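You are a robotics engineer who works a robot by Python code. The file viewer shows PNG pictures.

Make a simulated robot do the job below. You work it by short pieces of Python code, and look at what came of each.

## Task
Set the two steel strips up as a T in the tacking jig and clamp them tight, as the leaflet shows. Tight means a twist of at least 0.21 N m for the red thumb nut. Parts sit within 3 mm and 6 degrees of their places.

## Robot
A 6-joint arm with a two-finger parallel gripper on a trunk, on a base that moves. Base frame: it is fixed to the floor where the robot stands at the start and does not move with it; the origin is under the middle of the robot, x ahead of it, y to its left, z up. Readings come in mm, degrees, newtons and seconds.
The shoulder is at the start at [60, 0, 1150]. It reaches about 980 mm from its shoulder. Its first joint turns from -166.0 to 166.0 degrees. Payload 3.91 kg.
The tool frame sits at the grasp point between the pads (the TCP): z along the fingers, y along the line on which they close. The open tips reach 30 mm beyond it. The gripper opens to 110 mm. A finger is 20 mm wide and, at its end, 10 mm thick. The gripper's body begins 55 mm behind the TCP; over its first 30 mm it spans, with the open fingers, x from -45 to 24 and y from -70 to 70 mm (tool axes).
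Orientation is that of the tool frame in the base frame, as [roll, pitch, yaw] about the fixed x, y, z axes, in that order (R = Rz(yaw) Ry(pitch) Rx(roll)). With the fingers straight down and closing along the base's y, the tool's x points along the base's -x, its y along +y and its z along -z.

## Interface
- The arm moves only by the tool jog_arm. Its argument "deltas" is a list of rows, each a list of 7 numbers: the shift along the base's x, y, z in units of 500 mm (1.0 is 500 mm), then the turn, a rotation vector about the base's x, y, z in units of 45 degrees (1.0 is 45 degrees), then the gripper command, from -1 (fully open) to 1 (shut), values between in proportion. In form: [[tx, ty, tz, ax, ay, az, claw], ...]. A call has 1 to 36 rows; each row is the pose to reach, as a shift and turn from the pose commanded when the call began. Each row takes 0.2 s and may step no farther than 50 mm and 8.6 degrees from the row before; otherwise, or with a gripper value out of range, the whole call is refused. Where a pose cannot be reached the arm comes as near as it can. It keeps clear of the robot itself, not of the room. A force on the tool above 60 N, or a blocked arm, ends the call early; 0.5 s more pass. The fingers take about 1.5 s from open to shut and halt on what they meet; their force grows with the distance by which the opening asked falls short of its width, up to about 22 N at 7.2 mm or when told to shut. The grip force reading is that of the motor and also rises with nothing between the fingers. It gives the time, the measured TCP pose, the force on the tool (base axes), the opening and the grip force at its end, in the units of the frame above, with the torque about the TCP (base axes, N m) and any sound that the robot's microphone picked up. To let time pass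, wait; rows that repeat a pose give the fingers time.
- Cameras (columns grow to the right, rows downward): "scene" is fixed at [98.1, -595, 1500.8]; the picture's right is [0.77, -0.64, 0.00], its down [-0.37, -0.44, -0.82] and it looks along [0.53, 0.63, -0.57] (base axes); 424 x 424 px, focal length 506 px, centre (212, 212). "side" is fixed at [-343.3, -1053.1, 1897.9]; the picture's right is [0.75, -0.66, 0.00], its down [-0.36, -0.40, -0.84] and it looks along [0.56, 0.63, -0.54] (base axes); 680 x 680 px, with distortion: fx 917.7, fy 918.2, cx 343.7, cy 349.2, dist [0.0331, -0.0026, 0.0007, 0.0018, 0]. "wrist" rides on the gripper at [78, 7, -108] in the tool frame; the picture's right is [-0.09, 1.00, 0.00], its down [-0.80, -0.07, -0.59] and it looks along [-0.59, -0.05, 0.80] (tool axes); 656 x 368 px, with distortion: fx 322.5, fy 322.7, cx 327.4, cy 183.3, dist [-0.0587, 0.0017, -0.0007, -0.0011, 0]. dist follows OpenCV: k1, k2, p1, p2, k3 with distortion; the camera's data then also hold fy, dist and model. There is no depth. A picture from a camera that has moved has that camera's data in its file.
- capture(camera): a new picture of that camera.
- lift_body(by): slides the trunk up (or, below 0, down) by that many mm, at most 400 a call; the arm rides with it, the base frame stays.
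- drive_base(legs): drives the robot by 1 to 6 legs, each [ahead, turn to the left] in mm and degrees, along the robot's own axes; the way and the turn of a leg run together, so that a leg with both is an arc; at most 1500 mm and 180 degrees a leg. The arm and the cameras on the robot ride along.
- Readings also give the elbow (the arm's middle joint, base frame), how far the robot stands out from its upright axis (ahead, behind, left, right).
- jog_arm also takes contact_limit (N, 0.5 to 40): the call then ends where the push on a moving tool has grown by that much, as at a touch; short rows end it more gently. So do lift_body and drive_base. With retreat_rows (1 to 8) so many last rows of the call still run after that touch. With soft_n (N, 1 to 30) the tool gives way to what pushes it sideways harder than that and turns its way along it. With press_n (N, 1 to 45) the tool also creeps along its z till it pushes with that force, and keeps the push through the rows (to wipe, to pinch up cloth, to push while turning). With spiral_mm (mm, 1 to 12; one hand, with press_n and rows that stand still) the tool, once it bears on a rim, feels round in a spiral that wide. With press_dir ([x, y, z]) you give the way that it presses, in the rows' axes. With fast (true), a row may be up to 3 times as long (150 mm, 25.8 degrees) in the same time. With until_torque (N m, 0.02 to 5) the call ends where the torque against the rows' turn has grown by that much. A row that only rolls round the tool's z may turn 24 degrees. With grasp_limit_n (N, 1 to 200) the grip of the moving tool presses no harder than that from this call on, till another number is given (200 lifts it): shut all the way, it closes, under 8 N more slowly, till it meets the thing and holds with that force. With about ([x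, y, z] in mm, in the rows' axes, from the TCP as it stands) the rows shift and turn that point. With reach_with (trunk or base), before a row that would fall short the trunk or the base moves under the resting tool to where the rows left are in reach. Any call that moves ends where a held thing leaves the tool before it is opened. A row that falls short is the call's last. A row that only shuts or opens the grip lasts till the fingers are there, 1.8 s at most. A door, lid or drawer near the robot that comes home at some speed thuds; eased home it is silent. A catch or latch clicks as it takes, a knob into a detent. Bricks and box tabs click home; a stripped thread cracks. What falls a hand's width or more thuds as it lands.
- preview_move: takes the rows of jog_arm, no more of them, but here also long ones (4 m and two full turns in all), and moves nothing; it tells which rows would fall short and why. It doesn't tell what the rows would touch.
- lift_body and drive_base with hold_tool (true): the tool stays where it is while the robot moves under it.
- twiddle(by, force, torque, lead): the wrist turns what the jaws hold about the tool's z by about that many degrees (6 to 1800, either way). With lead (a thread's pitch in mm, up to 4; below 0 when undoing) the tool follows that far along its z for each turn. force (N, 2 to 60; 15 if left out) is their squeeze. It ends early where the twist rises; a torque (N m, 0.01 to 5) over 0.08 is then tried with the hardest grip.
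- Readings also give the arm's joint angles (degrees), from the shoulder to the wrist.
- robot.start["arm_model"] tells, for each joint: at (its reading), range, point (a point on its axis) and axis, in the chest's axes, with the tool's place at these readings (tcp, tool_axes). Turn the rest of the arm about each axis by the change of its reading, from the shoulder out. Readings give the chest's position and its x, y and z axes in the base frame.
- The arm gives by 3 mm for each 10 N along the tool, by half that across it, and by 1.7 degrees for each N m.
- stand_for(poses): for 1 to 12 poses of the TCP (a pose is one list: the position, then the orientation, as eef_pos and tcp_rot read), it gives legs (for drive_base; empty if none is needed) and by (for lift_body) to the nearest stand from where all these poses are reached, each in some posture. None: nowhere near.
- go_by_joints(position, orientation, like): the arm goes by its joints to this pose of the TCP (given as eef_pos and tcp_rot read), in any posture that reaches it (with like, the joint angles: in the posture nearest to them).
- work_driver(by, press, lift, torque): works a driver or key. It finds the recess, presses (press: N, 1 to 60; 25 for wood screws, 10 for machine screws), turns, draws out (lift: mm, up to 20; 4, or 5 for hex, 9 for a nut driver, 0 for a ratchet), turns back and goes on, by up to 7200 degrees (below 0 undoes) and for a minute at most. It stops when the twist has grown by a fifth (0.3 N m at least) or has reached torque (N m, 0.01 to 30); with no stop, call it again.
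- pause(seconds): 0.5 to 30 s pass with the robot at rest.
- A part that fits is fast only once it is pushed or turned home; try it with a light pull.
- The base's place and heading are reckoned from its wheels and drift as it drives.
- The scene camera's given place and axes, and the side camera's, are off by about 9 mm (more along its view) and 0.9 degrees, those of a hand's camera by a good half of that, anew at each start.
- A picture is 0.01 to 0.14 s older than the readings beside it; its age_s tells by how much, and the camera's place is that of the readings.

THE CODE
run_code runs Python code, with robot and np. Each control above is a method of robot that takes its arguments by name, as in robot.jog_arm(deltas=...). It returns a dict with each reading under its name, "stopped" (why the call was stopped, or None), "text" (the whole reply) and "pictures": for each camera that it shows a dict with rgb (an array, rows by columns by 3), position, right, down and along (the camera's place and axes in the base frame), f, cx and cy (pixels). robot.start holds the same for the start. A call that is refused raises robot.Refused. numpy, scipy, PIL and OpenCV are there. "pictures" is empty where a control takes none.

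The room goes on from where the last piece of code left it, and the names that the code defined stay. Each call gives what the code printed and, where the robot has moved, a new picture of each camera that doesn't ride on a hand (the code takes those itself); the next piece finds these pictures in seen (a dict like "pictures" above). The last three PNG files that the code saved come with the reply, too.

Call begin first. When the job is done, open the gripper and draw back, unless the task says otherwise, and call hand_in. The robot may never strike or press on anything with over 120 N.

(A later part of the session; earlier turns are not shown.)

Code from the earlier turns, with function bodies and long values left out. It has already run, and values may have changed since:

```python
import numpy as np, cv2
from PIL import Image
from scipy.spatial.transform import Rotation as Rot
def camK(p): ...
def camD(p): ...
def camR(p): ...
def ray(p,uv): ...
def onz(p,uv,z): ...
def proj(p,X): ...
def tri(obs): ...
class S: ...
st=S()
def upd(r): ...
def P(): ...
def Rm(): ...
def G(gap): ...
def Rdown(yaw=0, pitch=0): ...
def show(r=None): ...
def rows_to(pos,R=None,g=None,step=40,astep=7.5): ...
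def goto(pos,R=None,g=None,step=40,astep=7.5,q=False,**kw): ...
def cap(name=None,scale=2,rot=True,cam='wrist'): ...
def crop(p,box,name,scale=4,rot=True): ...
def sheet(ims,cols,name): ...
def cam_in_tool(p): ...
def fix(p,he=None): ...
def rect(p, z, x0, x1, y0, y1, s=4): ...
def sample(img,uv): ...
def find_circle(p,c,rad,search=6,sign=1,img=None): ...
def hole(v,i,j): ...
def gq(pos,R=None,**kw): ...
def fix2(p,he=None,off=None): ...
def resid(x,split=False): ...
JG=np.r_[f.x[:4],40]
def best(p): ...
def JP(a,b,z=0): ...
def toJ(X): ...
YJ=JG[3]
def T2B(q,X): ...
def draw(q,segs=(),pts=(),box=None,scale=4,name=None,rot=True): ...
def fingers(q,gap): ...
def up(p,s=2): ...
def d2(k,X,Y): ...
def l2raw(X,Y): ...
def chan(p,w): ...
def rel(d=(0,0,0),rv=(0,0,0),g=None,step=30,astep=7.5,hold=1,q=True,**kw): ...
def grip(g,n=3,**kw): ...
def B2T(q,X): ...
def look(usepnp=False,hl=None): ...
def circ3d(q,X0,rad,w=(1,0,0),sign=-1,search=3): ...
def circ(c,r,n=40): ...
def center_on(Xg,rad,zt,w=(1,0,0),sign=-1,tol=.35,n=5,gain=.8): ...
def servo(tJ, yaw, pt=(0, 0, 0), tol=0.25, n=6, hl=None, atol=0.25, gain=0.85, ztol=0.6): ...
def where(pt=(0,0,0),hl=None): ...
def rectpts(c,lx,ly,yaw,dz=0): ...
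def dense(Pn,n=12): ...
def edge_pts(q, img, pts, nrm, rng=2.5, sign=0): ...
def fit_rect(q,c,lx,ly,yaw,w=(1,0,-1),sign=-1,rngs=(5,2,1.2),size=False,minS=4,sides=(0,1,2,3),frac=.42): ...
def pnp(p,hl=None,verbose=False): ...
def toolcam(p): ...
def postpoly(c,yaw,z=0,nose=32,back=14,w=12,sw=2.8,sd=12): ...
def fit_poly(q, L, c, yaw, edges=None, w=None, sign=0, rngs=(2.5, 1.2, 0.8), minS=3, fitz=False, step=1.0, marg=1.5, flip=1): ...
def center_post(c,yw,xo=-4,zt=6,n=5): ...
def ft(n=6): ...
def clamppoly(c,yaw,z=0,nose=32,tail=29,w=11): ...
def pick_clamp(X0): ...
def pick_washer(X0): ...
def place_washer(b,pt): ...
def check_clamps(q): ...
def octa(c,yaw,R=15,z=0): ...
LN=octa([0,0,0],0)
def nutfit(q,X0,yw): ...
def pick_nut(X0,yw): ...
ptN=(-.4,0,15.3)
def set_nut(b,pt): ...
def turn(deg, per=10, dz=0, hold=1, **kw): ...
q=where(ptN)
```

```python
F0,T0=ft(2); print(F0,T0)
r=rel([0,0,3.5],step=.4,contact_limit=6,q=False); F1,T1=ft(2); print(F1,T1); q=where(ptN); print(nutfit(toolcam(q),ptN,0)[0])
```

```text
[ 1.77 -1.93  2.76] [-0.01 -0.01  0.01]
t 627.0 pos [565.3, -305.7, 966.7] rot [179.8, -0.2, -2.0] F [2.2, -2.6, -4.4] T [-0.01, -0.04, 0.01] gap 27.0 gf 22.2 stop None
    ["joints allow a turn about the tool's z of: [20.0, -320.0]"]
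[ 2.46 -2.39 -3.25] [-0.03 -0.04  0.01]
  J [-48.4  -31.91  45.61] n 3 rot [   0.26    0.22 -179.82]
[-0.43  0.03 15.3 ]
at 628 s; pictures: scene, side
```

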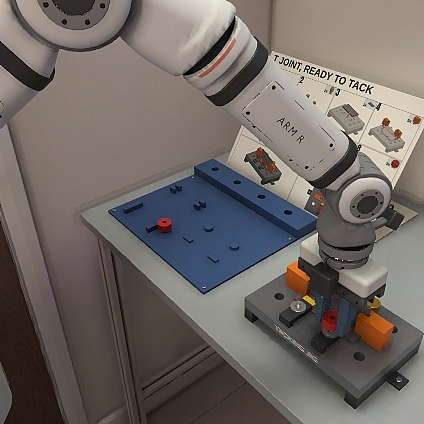

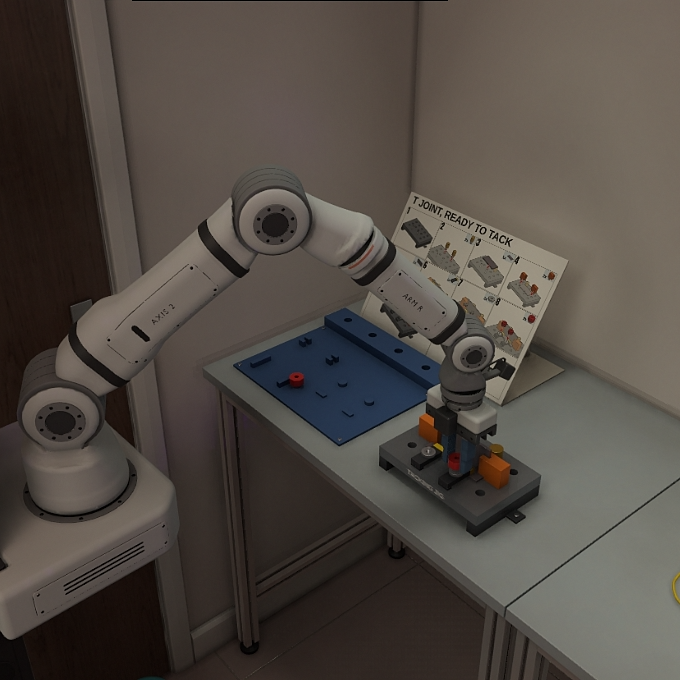

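```python
rel([0,0,-1.8],hold=2)
def gripq(g):
    st.g=g; upd(robot.jog_arm(deltas=[[0,0,0,0,0,0,float(g)]]*2)); upd(robot.pause(seconds=.5))
def turnq(deg,per=10,dz=0,hold=1,**kw):
    n=int(np.ceil(abs(deg)/per)); rows=[[0,0,float(dz*k/n/500),0,0,float(-deg*k/n/45),float(st.g)] for k in list(range(1,n+1))+[n]*hold]
    return upd(robot.jog_arm(deltas=rows,**kw))
def servoq(tJ,yaw,pt,tol=.4,n=5):
    Rg=Rdown(YJ+yaw)
    for i in range(n):
        q=look(True); Rt=Rot.from_matrix(q['Rt']); rv=(Rg*Rt.inv()).as_rotvec(degrees=True)
        if np.linalg.norm(rv[:2])<.3: rv[:2]=0
        if abs(rv[2])<.8: rv[2]=0
        d=JP(*tJ)-T2B(q,pt)[0]
        if (np.hypot(d[0],d[1])<tol and abs(d[2])<.8 and not rv.any()) or i==n-1: break
        rel(d*.65,rv,hold=2)
    return q
def stroke(b,ztop,lim=.12):
    gripq(G(39)); turnq(-180,per=15)
    q=servoq((-48,b,ztop),0,(0,0,15.3))
    c,c2,yw,s,rad=nutfit(q,JP(-48,b,ztop),YJ); j0=toJ(q['T'])
    gripq(1.0); gap=st.r['finger_gap']
    r=turnq(180,per=9,dz=-.6,until_torque=lim)
    q=look(True); j1=toJ(q['T'])
    print('start',j0,'nut',toJ(c),round(yw-YJ,1),'gap',gap,'| end',j1,'yaw',r['tcp_rot'][2],'F',r['contact_force'],'T',r['ft_torque'],r['stopped'], [l for l in r['text'].split('\n') if 'sound' in l or 'heard' in l])
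    return r
zt=45.6
for i in range(3):
    r=stroke(-32,zt); zt-=.6
    if r['stopped']: break
q=look(True); draw(q,[],scale=2,name='a.png');
```

```text
start [-48.12 -31.6   61.04] nut [-47.76 -32.23  45.6 ] -1.0 gap 26.6 | end [-48.2  -32.11  59.97] yaw -2.0 F [-0.7, 0.2, 0.4] T [-0.05, 0.03, 0.04] None []
start [-48.88 -32.85  60.6 ] nut [-47.75 -31.96  45.  ] 4.3 gap 26.7 | end [-47.5  -31.94  59.66] yaw -1.5 F [3.4, 1.1, 0.3] T [0.01, 0.07, 0.04] None []
start [-48.11 -32.22  59.82] nut [-47.89 -31.98  44.4 ] -0.4 gap 27.0 | end [-47.87 -32.07  59.01] yaw -1.9 F [1.2, 2.2, 0.9] T [-0.03, -0.01, 0.0] None []
at 664 s; pictures: scene, side, a.png
```

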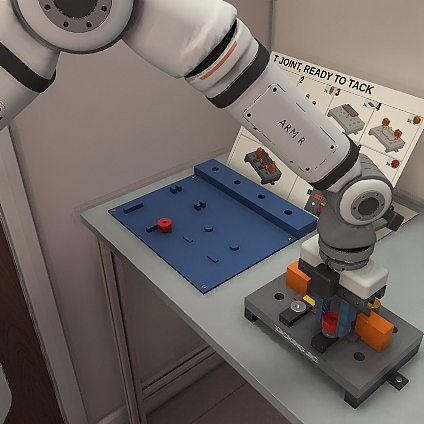

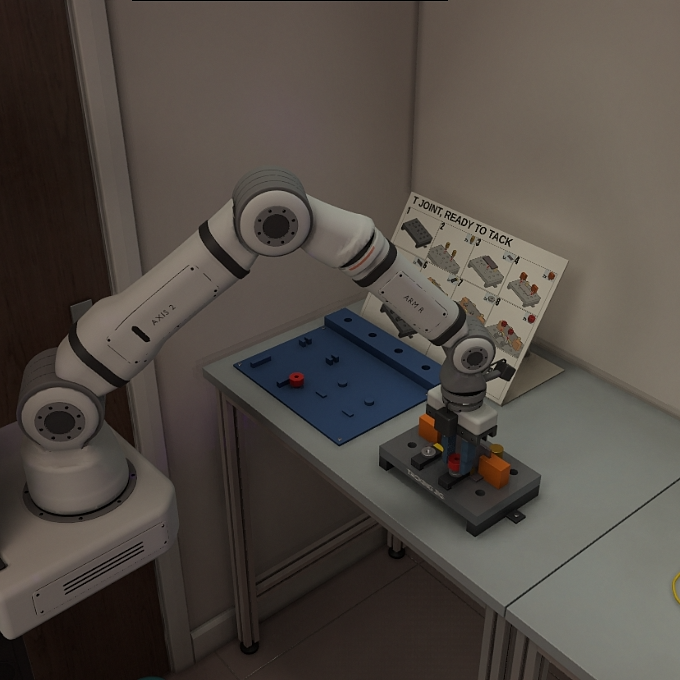

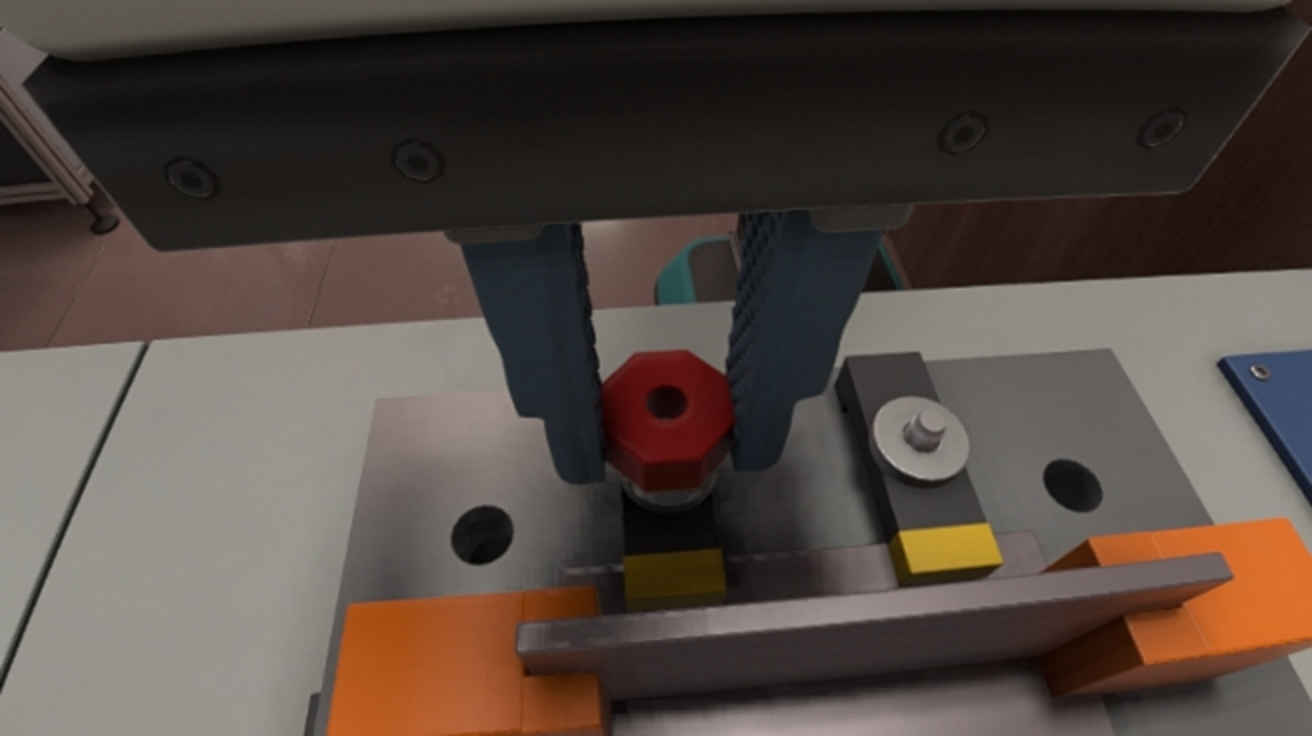

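```python
for i in range(6):
    r=stroke(-32,zt); zt-=.62
    if r['stopped']: break
print(r['text'])
F1,T1=ft(5); print(F1,T1*1000)
q=look(True); draw(q,[],scale=2,name='a.png');
```

```text
start [-48.34 -32.    59.2 ] nut [-47.91 -32.07  43.8 ] -3.1 gap 27.0 | end [-48.06 -31.95  58.22] yaw -1.8 F [-0.9, -0.2, 0.5] T [-0.01, 0.01, 0.07] None []
start [-48.36 -32.24  58.71] nut [-47.92 -32.12  43.18] 0.6 gap 27.0 | end [-47.98 -32.01  57.66] yaw -1.9 F [2.5, 2.0, 0.5] T [-0.02, -0.02, 0.04] None []
start [-48.3  -31.68  57.64] nut [-47.84 -31.95  42.56] -0.1 gap 26.9 | end [-47.85 -32.02  56.87] yaw -2.0 F [2.0, -1.9, -0.1] T [0.01, 0.02, 0.02] None []
start [-47.68 -32.46  57.57] nut [-47.82 -31.9   41.94] -0.0 gap 27.3 | end [-47.66 -31.93  57.1 ] yaw 30.2 F [-0.3, -0.9, 0.7] T [-0.01, -0.01, -0.08] stopped in row 17: the torque grew by the amount asked; the commanded pose is now the measured one []
clock: 714.0
eef_pos: [566.3, -305.5, 962.4]
tcp_rot: [-179.6, -0.1, 30.2]
contact_force: [-0.3, -0.9, 0.7]
ft_torque: [-0.01, -0.01, -0.08]
finger_gap: 27.3
finger_force: 21.5
joint angles: [31.3, 44.6, 0.0, 91.7, 0.5, 44.0, 118.2]
elbow: [322.9, -158.0, 1410.6]
joints allow a turn about the tool's z of: [50.0, -290.0]
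trunk travel left (down, up): [-575.0, 35.0]
robot x, y, heading: [5.8, 0.8, 0.1]
stands out: [662.0, 260.0, 263.0, 366.0]
chest position: [0.2, -0.9, 1149.3]
chest axes: [[1.0, 0.0, -0.0001], [0.0, 1.0, 0.0], [0.0001, 0.0, 1.0]]
stopped in row 17: the torque grew by the amount asked; the commanded pose is now the measured one
[-0.39  0.    0.6 ] [ 20.  10. -24.]
at 717 s; pictures: scene, side, a.png
```

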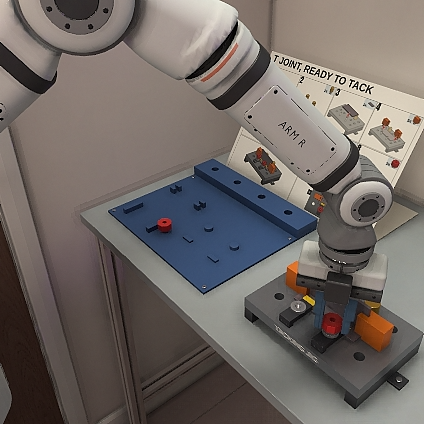

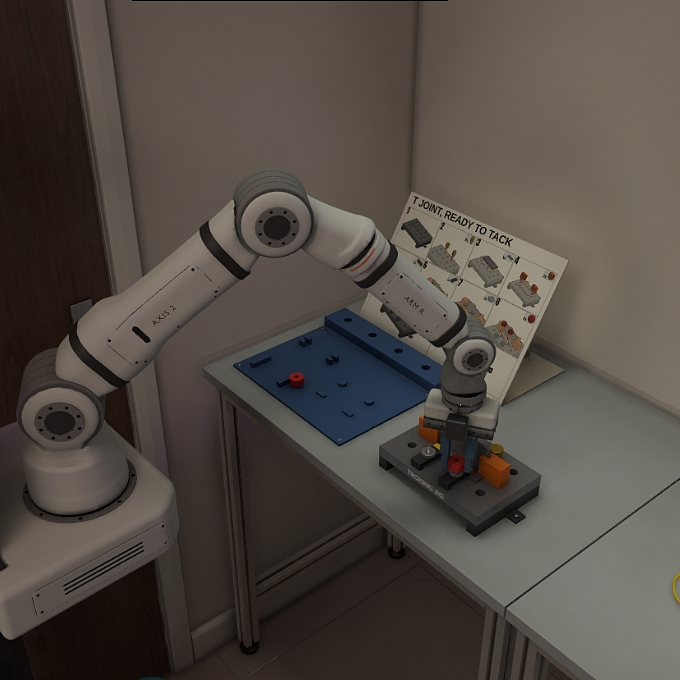

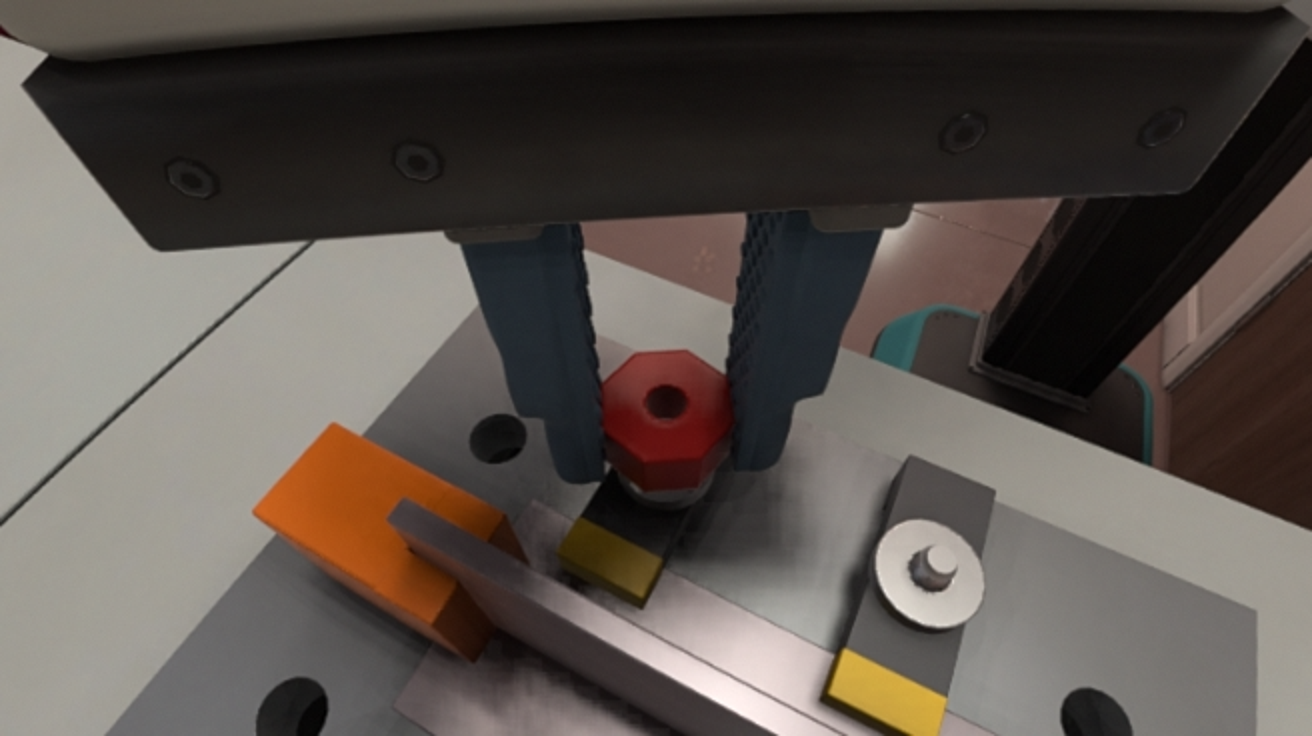

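```python
def tq(n=4):
    Ts=[upd(robot.jog_arm(deltas=[[0,0,0,0,0,0,float(st.g)]]))['ft_torque'][2] for i in range(n)]
    return np.mean(Ts)
def tighten(target,maxdeg=20,stepd=2):
    tot=0
    while tot<maxdeg:
        r=turnq(stepd,per=1,hold=1); tot+=stepd; t0=r['ft_torque'][2]; t=tq(3)
        print(tot,'yaw',st.r['tcp_rot'][2],'T',t0,round(t,3),'gap',st.r['finger_gap'],'F',st.r['contact_force'],[l for l in r['text'].split('\n') if 'sound' in l or 'hear' in l])
        if t>=target: break
    return t
tighten(.2)
```

```text
2 yaw 28.6 T 0.08 0.073 gap 27.3 F [-1.2, 0.0, 0.7] []
4 yaw 26.7 T 0.15 0.037 gap 27.3 F [-0.3, 0.6, -0.1] []
6 yaw 24.8 T 0.11 0.067 gap 27.3 F [-1.4, -0.2, 0.9] []
8 yaw 22.7 T 0.11 0.063 gap 27.3 F [1.7, 2.9, 0.7] []
10 yaw 20.7 T 0.1 0.057 gap 27.3 F [3.3, 0.5, -0.9] []
12 yaw 18.8 T 0.12 0.07 gap 27.3 F [1.0, 3.3, 0.5] []
14 yaw 16.7 T 0.09 0.057 gap 27.3 F [0.2, 0.3, 0.6] []
16 yaw 14.8 T 0.13 0.07 gap 27.3 F [1.5, -1.7, 0.7] []
18 yaw 12.7 T 0.14 0.067 gap 27.3 F [1.1, -2.4, 0.1] []
20 yaw 10.8 T 0.14 0.057 gap 27.3 F [-0.7, -0.4, -0.1] []
at 733 s; pictures: scene, side
```

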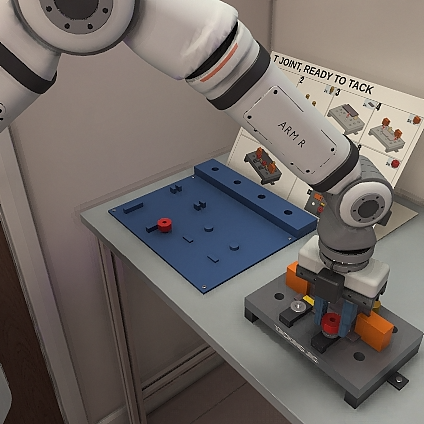

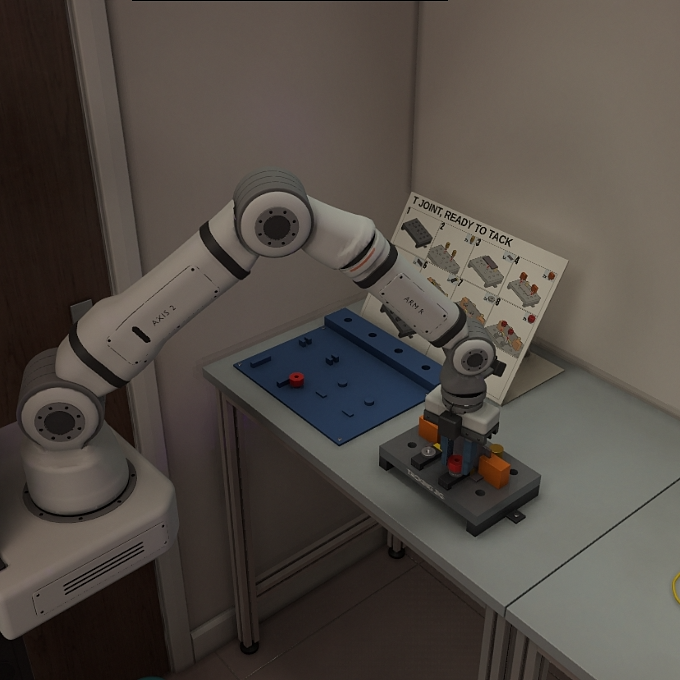

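```python
q=where((0,0,15.3)); m=check_clamps(q); print(nutfit(toolcam(q),(0,0,15.3),0))
draw(q,m,box=(180,20,480,230),scale=4,name='a.png');
```

```text
J [-47.69 -31.91  41.68] n 3 rot [ -0.26   0.7  167.31]
clamp [-48.37  32.33  15.  ] -0.19 {0: -0.16, 1: -0.09, 2: -0.34, 3: -0.08}
clamp [-48.55 -30.78  15.  ] -4.41 {0: 0.07, 1: 0.15, 2: 0.83, 3: 0.04}
(array([-0.53, -0.02, 15.3 ]), array([-0.3 , -0.18, 15.3 ]), np.float64(-1.148363978915304), np.float64(0.9979199327565373), np.float64(4.324121992749896))
at 733 s; pictures: a.png
```

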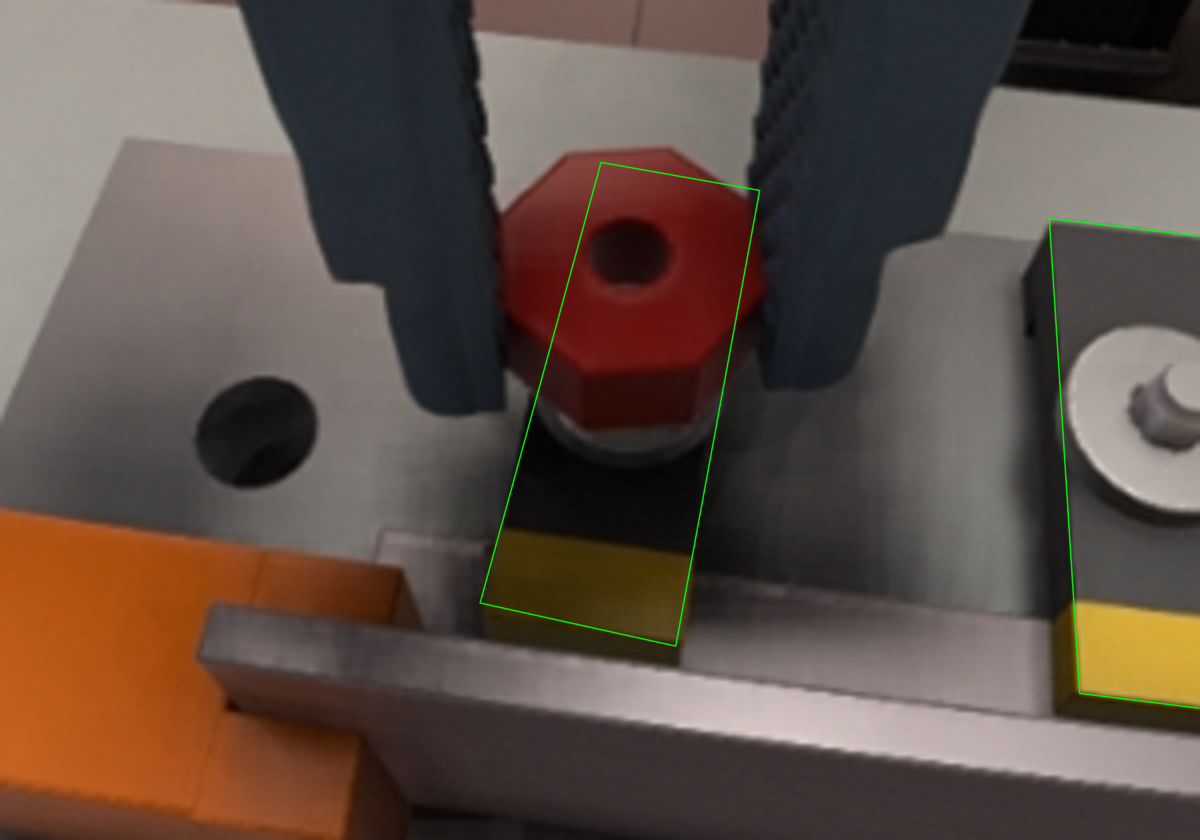

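```python
LY=rectpts([0,0,0],10,22.4,0)
def noses(q):
    m=[]
    for b in (32,-32):
        try:
            c,yw,e=fit_poly(q,LY,JP(-21,b,15),YJ,w=(1,0,-1),sign=-1,rngs=(2.5,1.2,.8),edges=[1,2,3]); j=toJ(c); print('nose',j,'yaw',round(yw-YJ,1),'by pos',round(np.degrees(np.arctan2(j[1]-b,j[0]+48)),1),e); m.append(rectpts(c,10,22.4,yw))
        except Exception as ex: print('no fit',b)
    return m
noses(q)
Image.fromarray(rect(q,JG[2]+15,545,625,-340,-215,10)).save('a.png')
```

```text
nose [-21.32  32.17  15.  ] yaw -0.1 by pos 0.4 {1: -0.05, 2: -0.0, 3: -0.04}
nose [-20.98 -32.49  15.  ] yaw -0.5 by pos -1.0 {1: -0.04, 2: 0.0, 3: -0.04}
at 733 s; pictures: a.png
```

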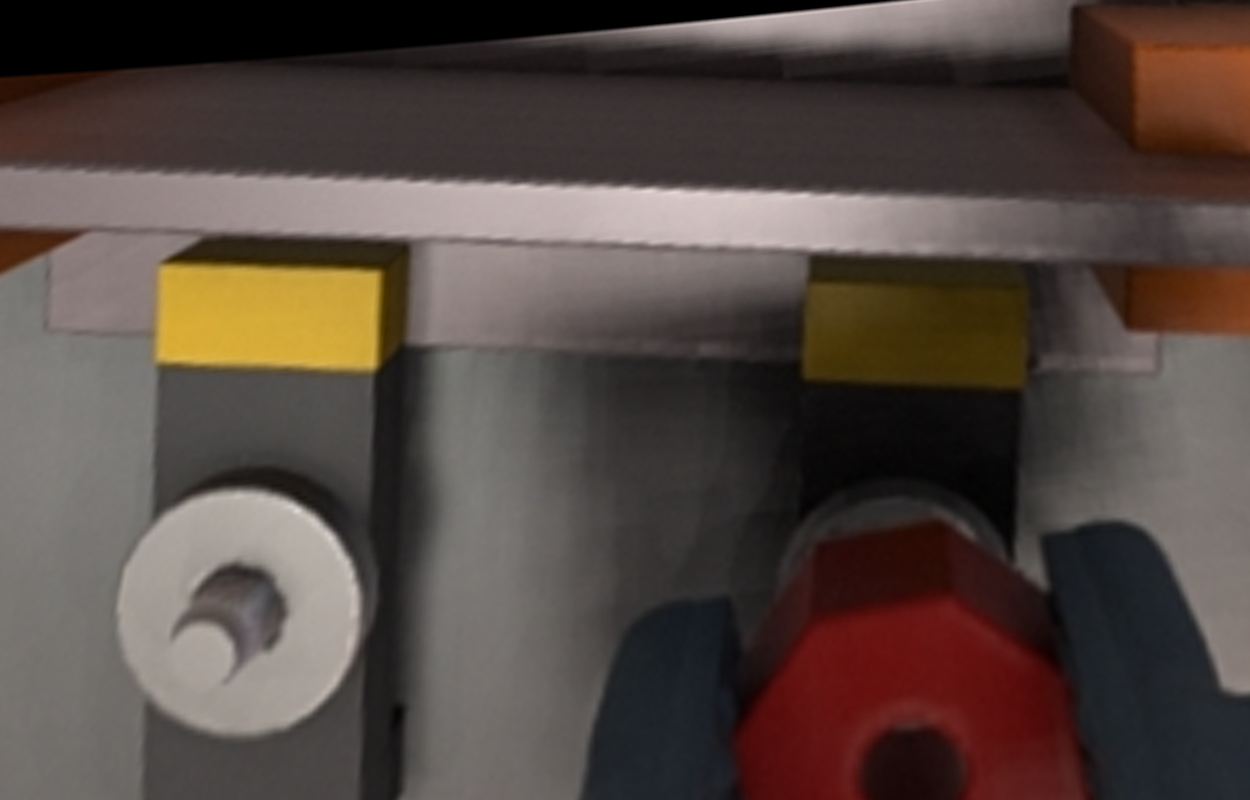

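```python
def regrip(b,back=135,ztop=41.6):
    gripq(G(39)); turnq(-back,per=15)
    yaw=(st.r['tcp_rot'][2]-180-YJ+180)%360-180
    q=servoq((-48,b,ztop),yaw,(0,0,15.3)); print('regrip',toJ(q['T']),round(yaw,1),nutfit(toolcam(q),(0,0,15.3),0)[2])
    gripq(1.0); show()
regrip(-32,135)
def tighten(target,maxdeg=40,stepd=4):
    tot=0
    while tot<maxdeg:
        r=turnq(stepd,per=2,hold=0); tot+=stepd; t0=r['ft_torque'][2]; t1=tq(1); t2=tq(1)
        print(tot,'yaw',r['tcp_rot'][2],st.r['tcp_rot'][2],'T',t0,t1,t2,'gap',st.r['finger_gap'],'F',st.r['contact_force'],[l for l in r['text'].split('\n') if 'sound' in l or 'hear' in l])
        if t0>=target: break
tighten(.25)
```

```text
regrip [-47.73 -32.72  56.72] -32.3 2.846963406760604
t 740.7 pos [565.7, -306.6, 961.5] rot [179.9, -0.2, 145.6] F [0.6, 0.8, -0.3] T [0.02, -0.04, 0.01] gap 27.1 gf 21.8 stop None
    ['mean force: [1.08, 1.34, -0.09]']
4 yaw 142.1 141.9 T 0.14 0.11 0.06 gap 27.1 F [-2.3, 0.2, -0.2] []
8 yaw 138.0 137.6 T 0.18 0.11 0.06 gap 27.1 F [0.3, 3.1, 0.3] []
12 yaw 134.2 133.9 T 0.19 0.1 0.08 gap 27.1 F [-1.0, 0.8, -0.1] []
16 yaw 130.0 129.8 T 0.22 0.13 0.11 gap 27.1 F [-1.1, -0.8, 0.4] []
20 yaw 125.6 125.5 T 0.2 0.13 0.07 gap 27.1 F [-1.4, 0.4, -0.5] []
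24 yaw 122.2 121.9 T 0.21 0.11 0.08 gap 27.1 F [-1.4, 0.1, -0.2] []
28 yaw 117.9 117.7 T 0.24 0.11 0.08 gap 27.1 F [1.4, -2.7, 0.3] []
32 yaw 114.0 113.8 T 0.21 0.1 0.13 gap 27.1 F [1.7, -1.8, -0.2] []
36 yaw 110.1 109.9 T 0.17 0.18 0.11 gap 27.1 F [1.2, -2.8, 2.1] []
40 yaw 106.0 105.8 T 0.22 0.16 0.11 gap 27.1 F [2.5, -2.6, -0.3] []
at 753 s; pictures: scene, side
```

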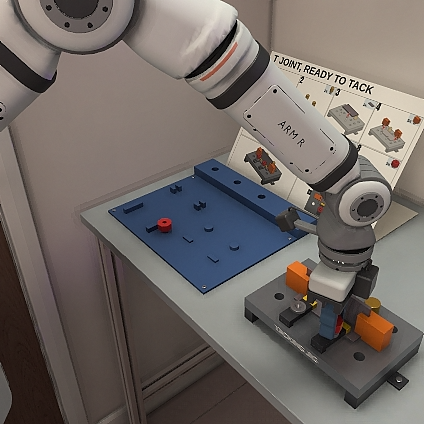

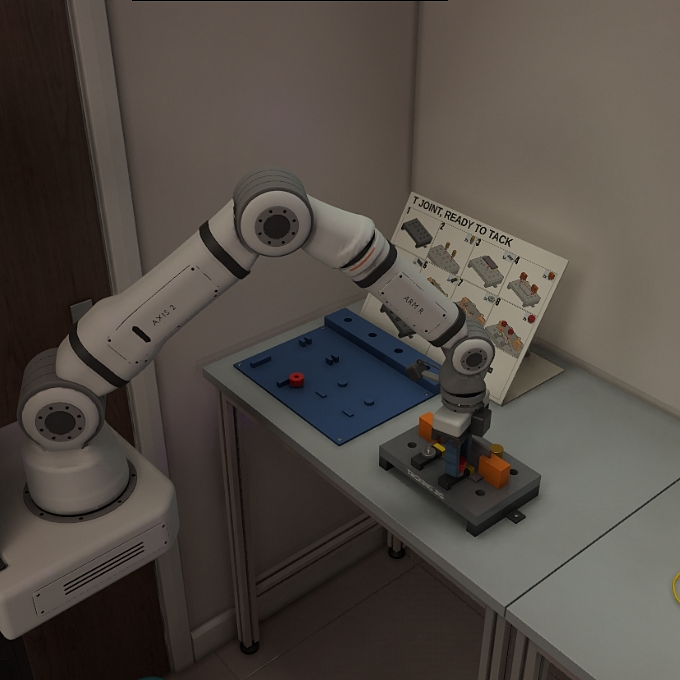

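```python
def probe(lim,deg=10,per=1.5):
    gripq(G(33)); gripq(1.0); t0=tq(4); y0=st.r['tcp_rot'][2]
    r=turnq(deg,per=per,hold=0,until_torque=lim)
    print('limit',lim,'base',round(t0,3),'turned',round((y0-r['tcp_rot'][2]+180)%360-180,1),'T',r['ft_torque'][2],'gap',r['finger_gap'],r['stopped'],[l for l in r['text'].split('\n') if 'sound' in l or 'hear' in l])
    return r
for lim in (.18,.22,.26,.30):
    r=probe(lim)
    if not r['stopped']: break
q=where((0,0,15.3)); noses(q); print(nutfit(toolcam(q),(0,0,15.3),0))
```

```text
limit 0.18 base 0.008 turned 0.6 T -0.15 gap 27.2 stopped in row 2: the torque grew by the amount asked; the commanded pose is now the measured one []
limit 0.22 base -0.002 turned 1.0 T -0.13 gap 27.1 stopped in row 3: the torque grew by the amount asked; the commanded pose is now the measured one []
limit 0.26 base 0.012 turned 2.7 T -0.06 gap 27.1 stopped in row 3: the torque grew by the amount asked; the commanded pose is now the measured one []
limit 0.3 base -0.008 turned 9.2 T 0.3 gap 26.9 None []
  J [-47.99 -31.75  41.54] n 2 rot [ 0.16  0.07 85.57]
nose [-21.13  32.4   15.  ] yaw -0.3 by pos 0.9 {1: 0.0, 2: 0.0}
nose [-20.87 -32.49  15.  ] yaw -0.6 by pos -1.0 {1: -0.13, 2: 0.04, 3: -0.05}
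(array([-0.44, -0.07, 15.3 ]), array([-0.42, -0.33, 15.3 ]), np.float64(-2.832573160938066), np.float64(0.8314663410555982), np.float64(4.172984628325982))
at 775 s; pictures: scene, side
```

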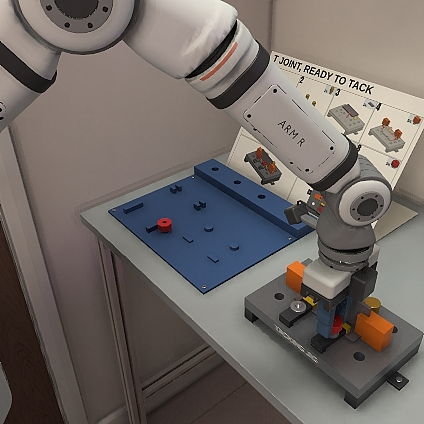

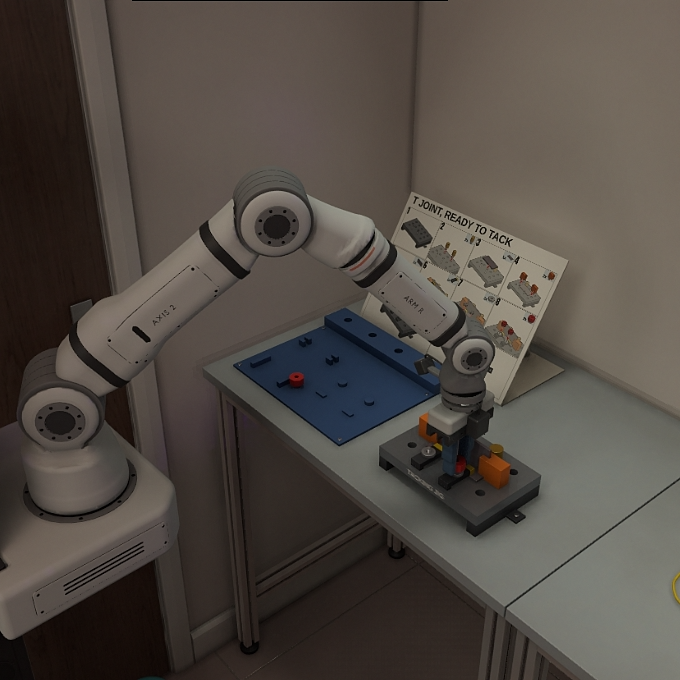

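```python
r=probe(.25,deg=5,per=.4)
gripq(G(42)); rel([0,0,22],step=5,contact_limit=4); rel([0,0,50],step=20)
gq(JP(-35,0,120),Rdown(YJ,-5),g=-1); upd(robot.pause(seconds=1)); q=where(); m=noses(q)
draw(q,m,box=(130,0,530,260),scale=3,name='b.png');
```

```text
limit 0.25 base -0.002 turned 0.7 T -0.04 gap 26.8 stopped in row 4: the torque grew by the amount asked; the commanded pose is now the measured one []
  J [-35.53  -0.46 121.03] n 3 rot [0.05 5.11 0.06]
nose [-21.42  32.22  15.  ] yaw 0.2 by pos 0.5 {1: 0.06, 2: 0.01, 3: 0.16}
nose [-20.58 -32.81  15.  ] yaw -0.1 by pos -1.7 {1: 0.01, 2: -0.06, 3: -0.01}
at 789 s; pictures: scene, side, b.png
```

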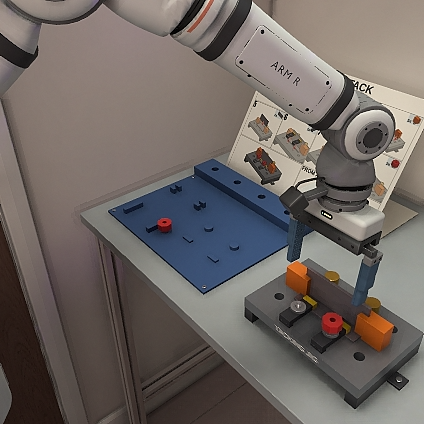

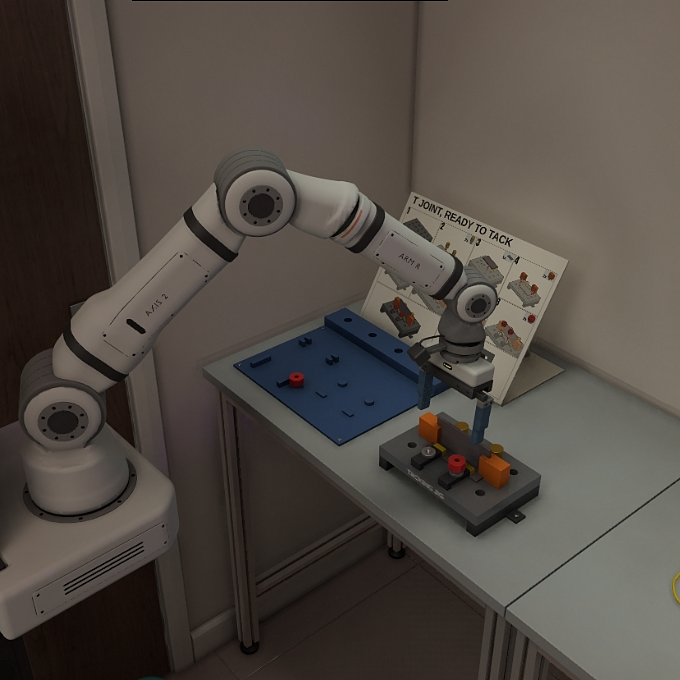

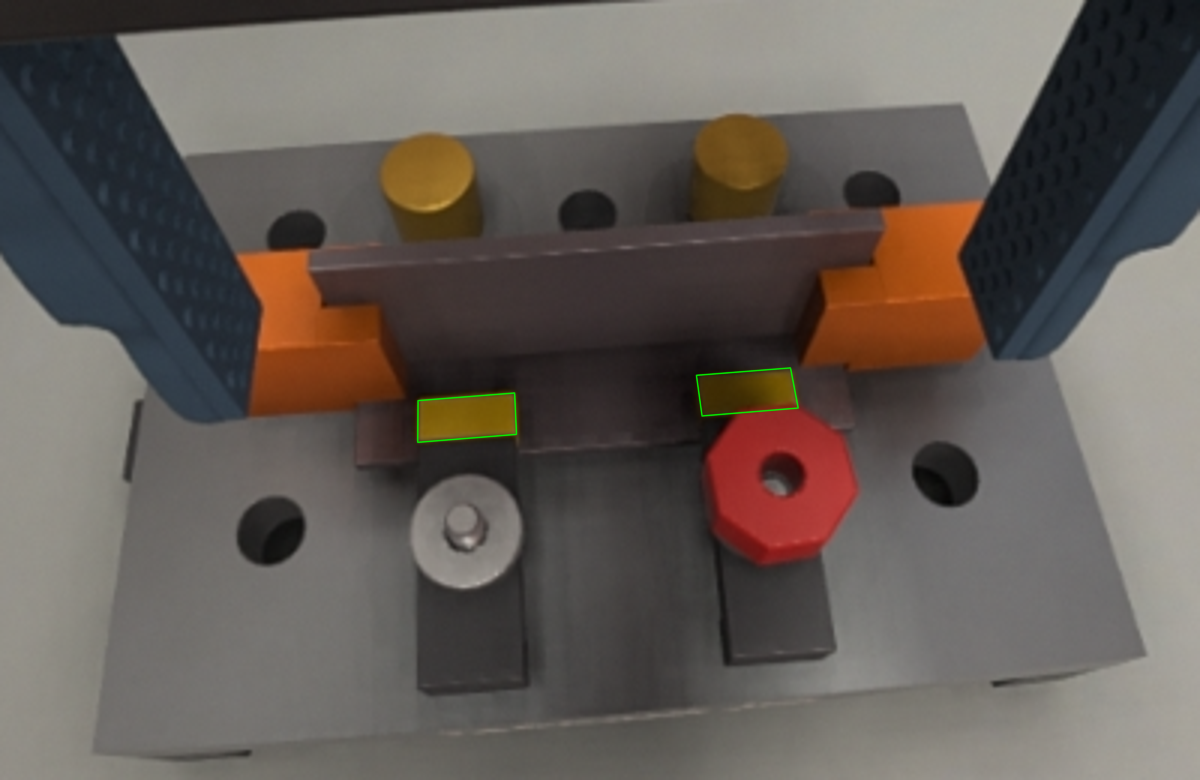

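```python
st.studs=[]
gq([575,0,1020],Rdown(50),g=G(42))
gq([574,115,990],Rdown(98.5))
cN=pick_nut([573.6,121.6,887.9],98.5)
```

```text
[574.32 120.95 887.9 ] [574.3  121.06 887.9 ] 98.5703787524755 0.9910442858803851
   [ 1.   -0.64 16.49] [ 0.98 -0.62 16.49] 98.1 0.95 [ 0.11 -0.09 -0.45]
   [ 0.2   0.21 16.36] [ 0.21  0.21 16.36] 98.6 0.95 [ 0.16 -0.06  0.06]
t 802.0 pos [573.8, 121.5, 903.8] rot [179.9, -0.1, -81.5] F [0.6, 0.0, 1.3] T [-0.02, 0.01, -0.01] gap 26.7 gf 22.2 stop None
    ['mean force: [0.27, 0.04, 0.93]']
t 804.4 pos [574.6, 122.6, 941.4] rot [179.8, -0.1, -81.5] F [-0.7, -0.1, -0.5] T [0.0, -0.01, 0.0] gap 26.7 gf 21.6 stop None
    ["joints allow a turn about the tool's z of: [250.0, -80.0]"]
in hand [-0.47  0.07 15.97] [ 0.17  0.61 15.97] 1.0617893539555088 0.8885939383086029 4.303507903458541
at 804 s; pictures: scene, side, a.png
```

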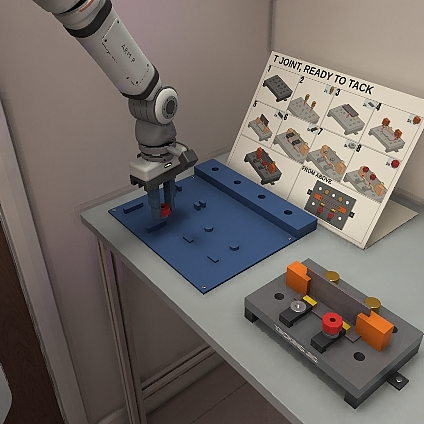

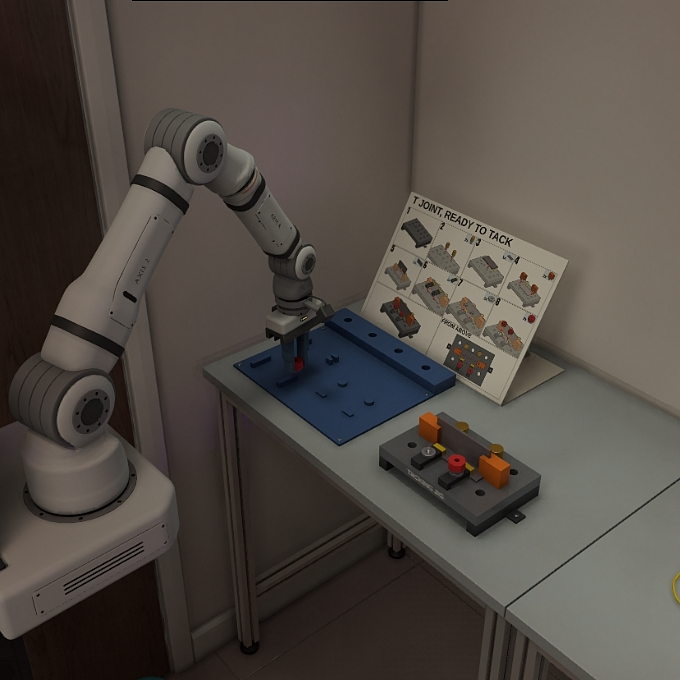

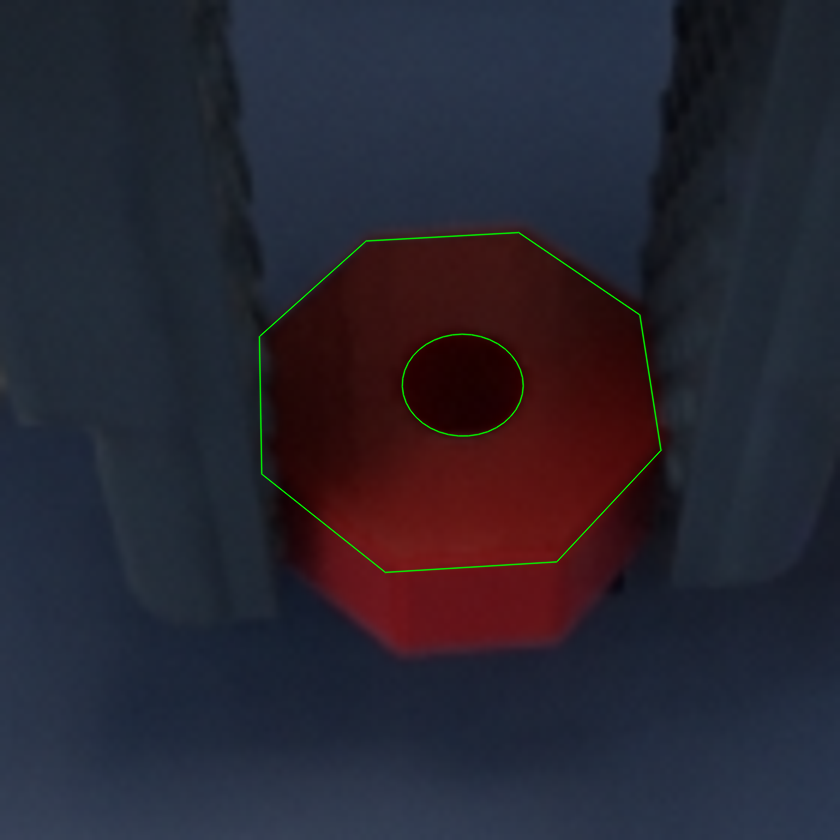

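```python
ptN=(-.2,.05,15.8)
set_nut(32,ptN)
```

```text
at [-47.34  31.51  60.57] rot err [ 0.08  0.13 -0.09] n 2
  at [-47.92  32.1   53.85] rot err [ 0.08  0.2  -0.11] n 2
  at [-47.53  32.26  52.88] rot err [ 0.11  0.11 -0.1 ] n 2
  at [-47.59  32.07  52.79] rot err [ 0.07  0.11 -0.1 ] n 2
  at [-47.59  32.07  52.82] rot err [ 0.07  0.11 -0.1 ] n 2
  at [-47.59  32.07  52.81] rot err [ 0.07  0.11 -0.1 ] n 2
  at [-47.58  32.07  52.81] rot err [ 0.07  0.11 -0.11] n 2
  at [-48.8   31.88  52.45] rot err [ 0.07  0.11 -0.1 ] n 2
[[-40. -80.   0.]
 [-40.  80.   0.]]
t 821.1 pos [566.3, -241.6, 967.6] rot [-180.0, 0.0, 178.1] F [-1.6, -1.6, -1.1] T [0.02, 0.04, -0.02] gap 26.7 gf 22.4 stop stopped in row 14: the force on the tool changed by as much as was asked; the commanded pose now lies on the row's line, as far along as the tool got
    ["joints allow a turn about the tool's z of: [190.0, -150.0]", "stopped in row 14: the force on the tool changed by as much as was asked; the commanded pose now lies on the row's line, as far along as the tool got"]
  J [-48.06  32.04  46.97] n 2 rot [ 0.05 -0.02 -0.12]
(array([-0.06,  0.07, 15.8 ]), array([ 0.47,  0.18, 15.8 ]), np.float64(6.614944278976931), np.float64(0.9789885466732132), np.float64(4.257195583228729))
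at 821 s; pictures: scene, side, a.png
```

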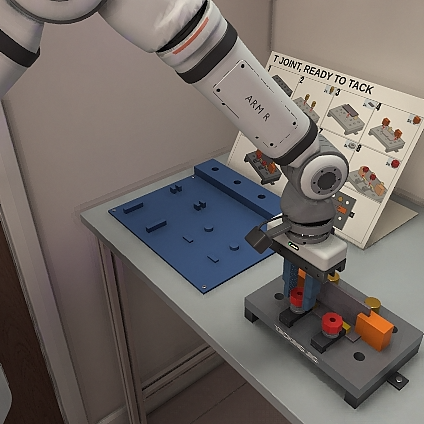

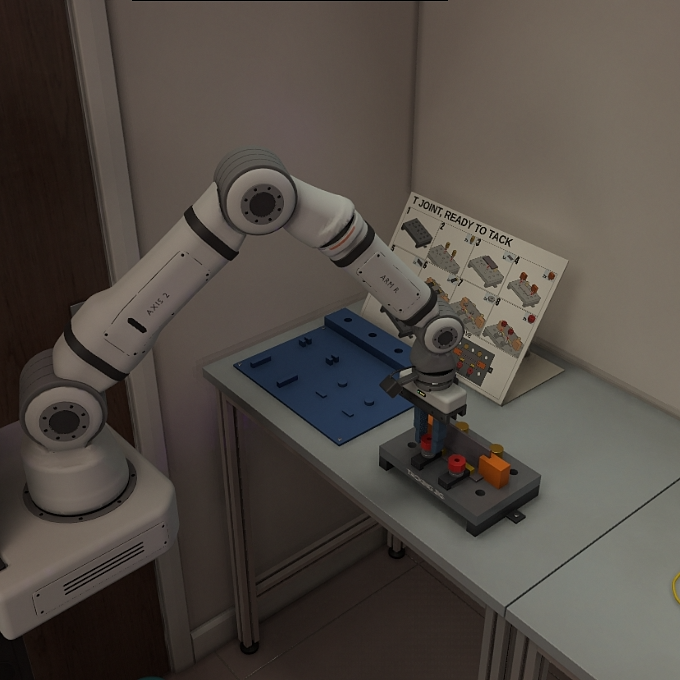

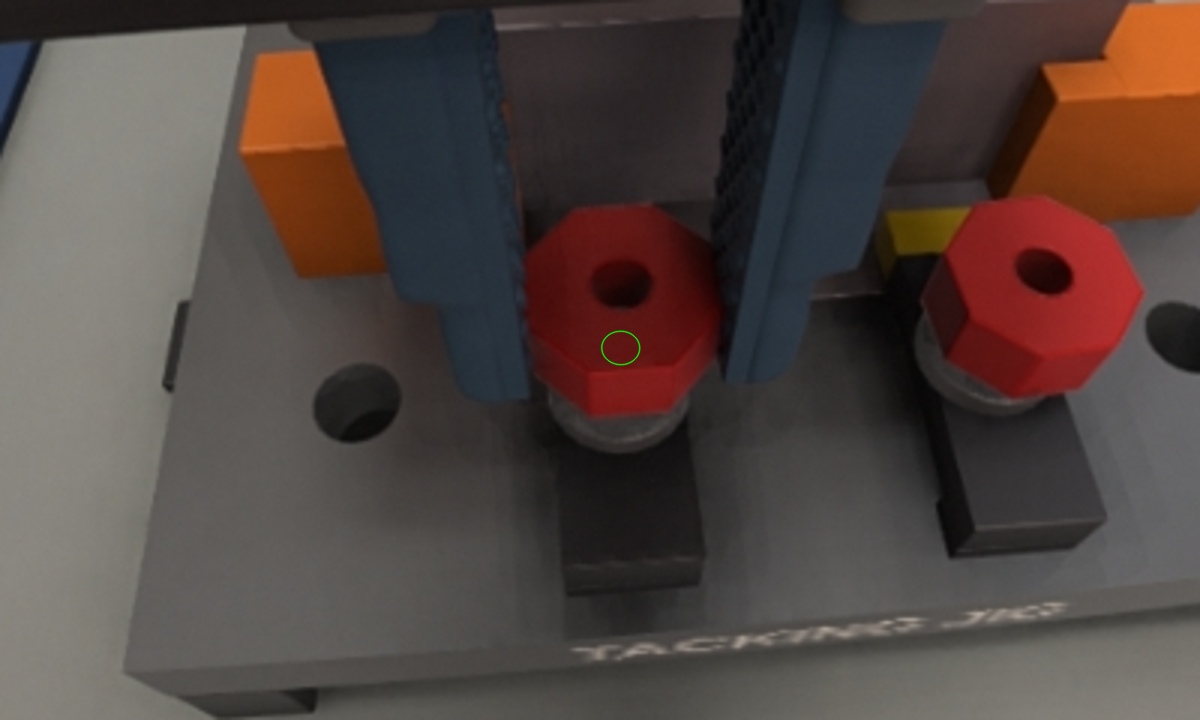

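```python
r=turn(180,per=9,press_n=4,until_torque=.12)
q=where(ptN); print(nutfit(toolcam(q),ptN,0)[0])
F0,T0=ft(2); print(F0,T0)
r=rel([0,0,3.5],step=.4,contact_limit=6,q=False); F1,T1=ft(2); print(F1,T1); q=where(ptN); print(nutfit(toolcam(q),ptN,0)[0])
draw(q,[],scale=2,name='a.png');
```

```text
t 825.5 pos [565.2, -242.2, 967.3] rot [179.7, 0.0, -1.9] F [0.5, -2.3, 3.4] T [0.04, 0.09, 0.05] gap 26.7 gf 22.0 stop None
    ["joints allow a turn about the tool's z of: [10.0, -330.0]"]
  J [-47.97  32.15  46.19] n 2 rot [  -0.02    0.19 -179.97]
[-0.19  0.09 15.8 ]
[ 1.34 -1.8   2.94] [-0.    0.02  0.  ]
t 828.6 pos [565.2, -242.2, 967.3] rot [179.8, -0.1, -1.9] F [4.6, -0.4, -3.5] T [0.0, 0.04, -0.06] gap 26.7 gf 22.2 stop None
    ["joints allow a turn about the tool's z of: [10.0, -330.0]"]
[ 3.75 -0.48 -3.55] [ 0.01 -0.01 -0.01]
  J [-48.01  32.12  46.2 ] n 2 rot [   0.08    0.14 -179.9 ]
[-0.19  0.1  15.8 ]
at 830 s; pictures: scene, side, a.png
```

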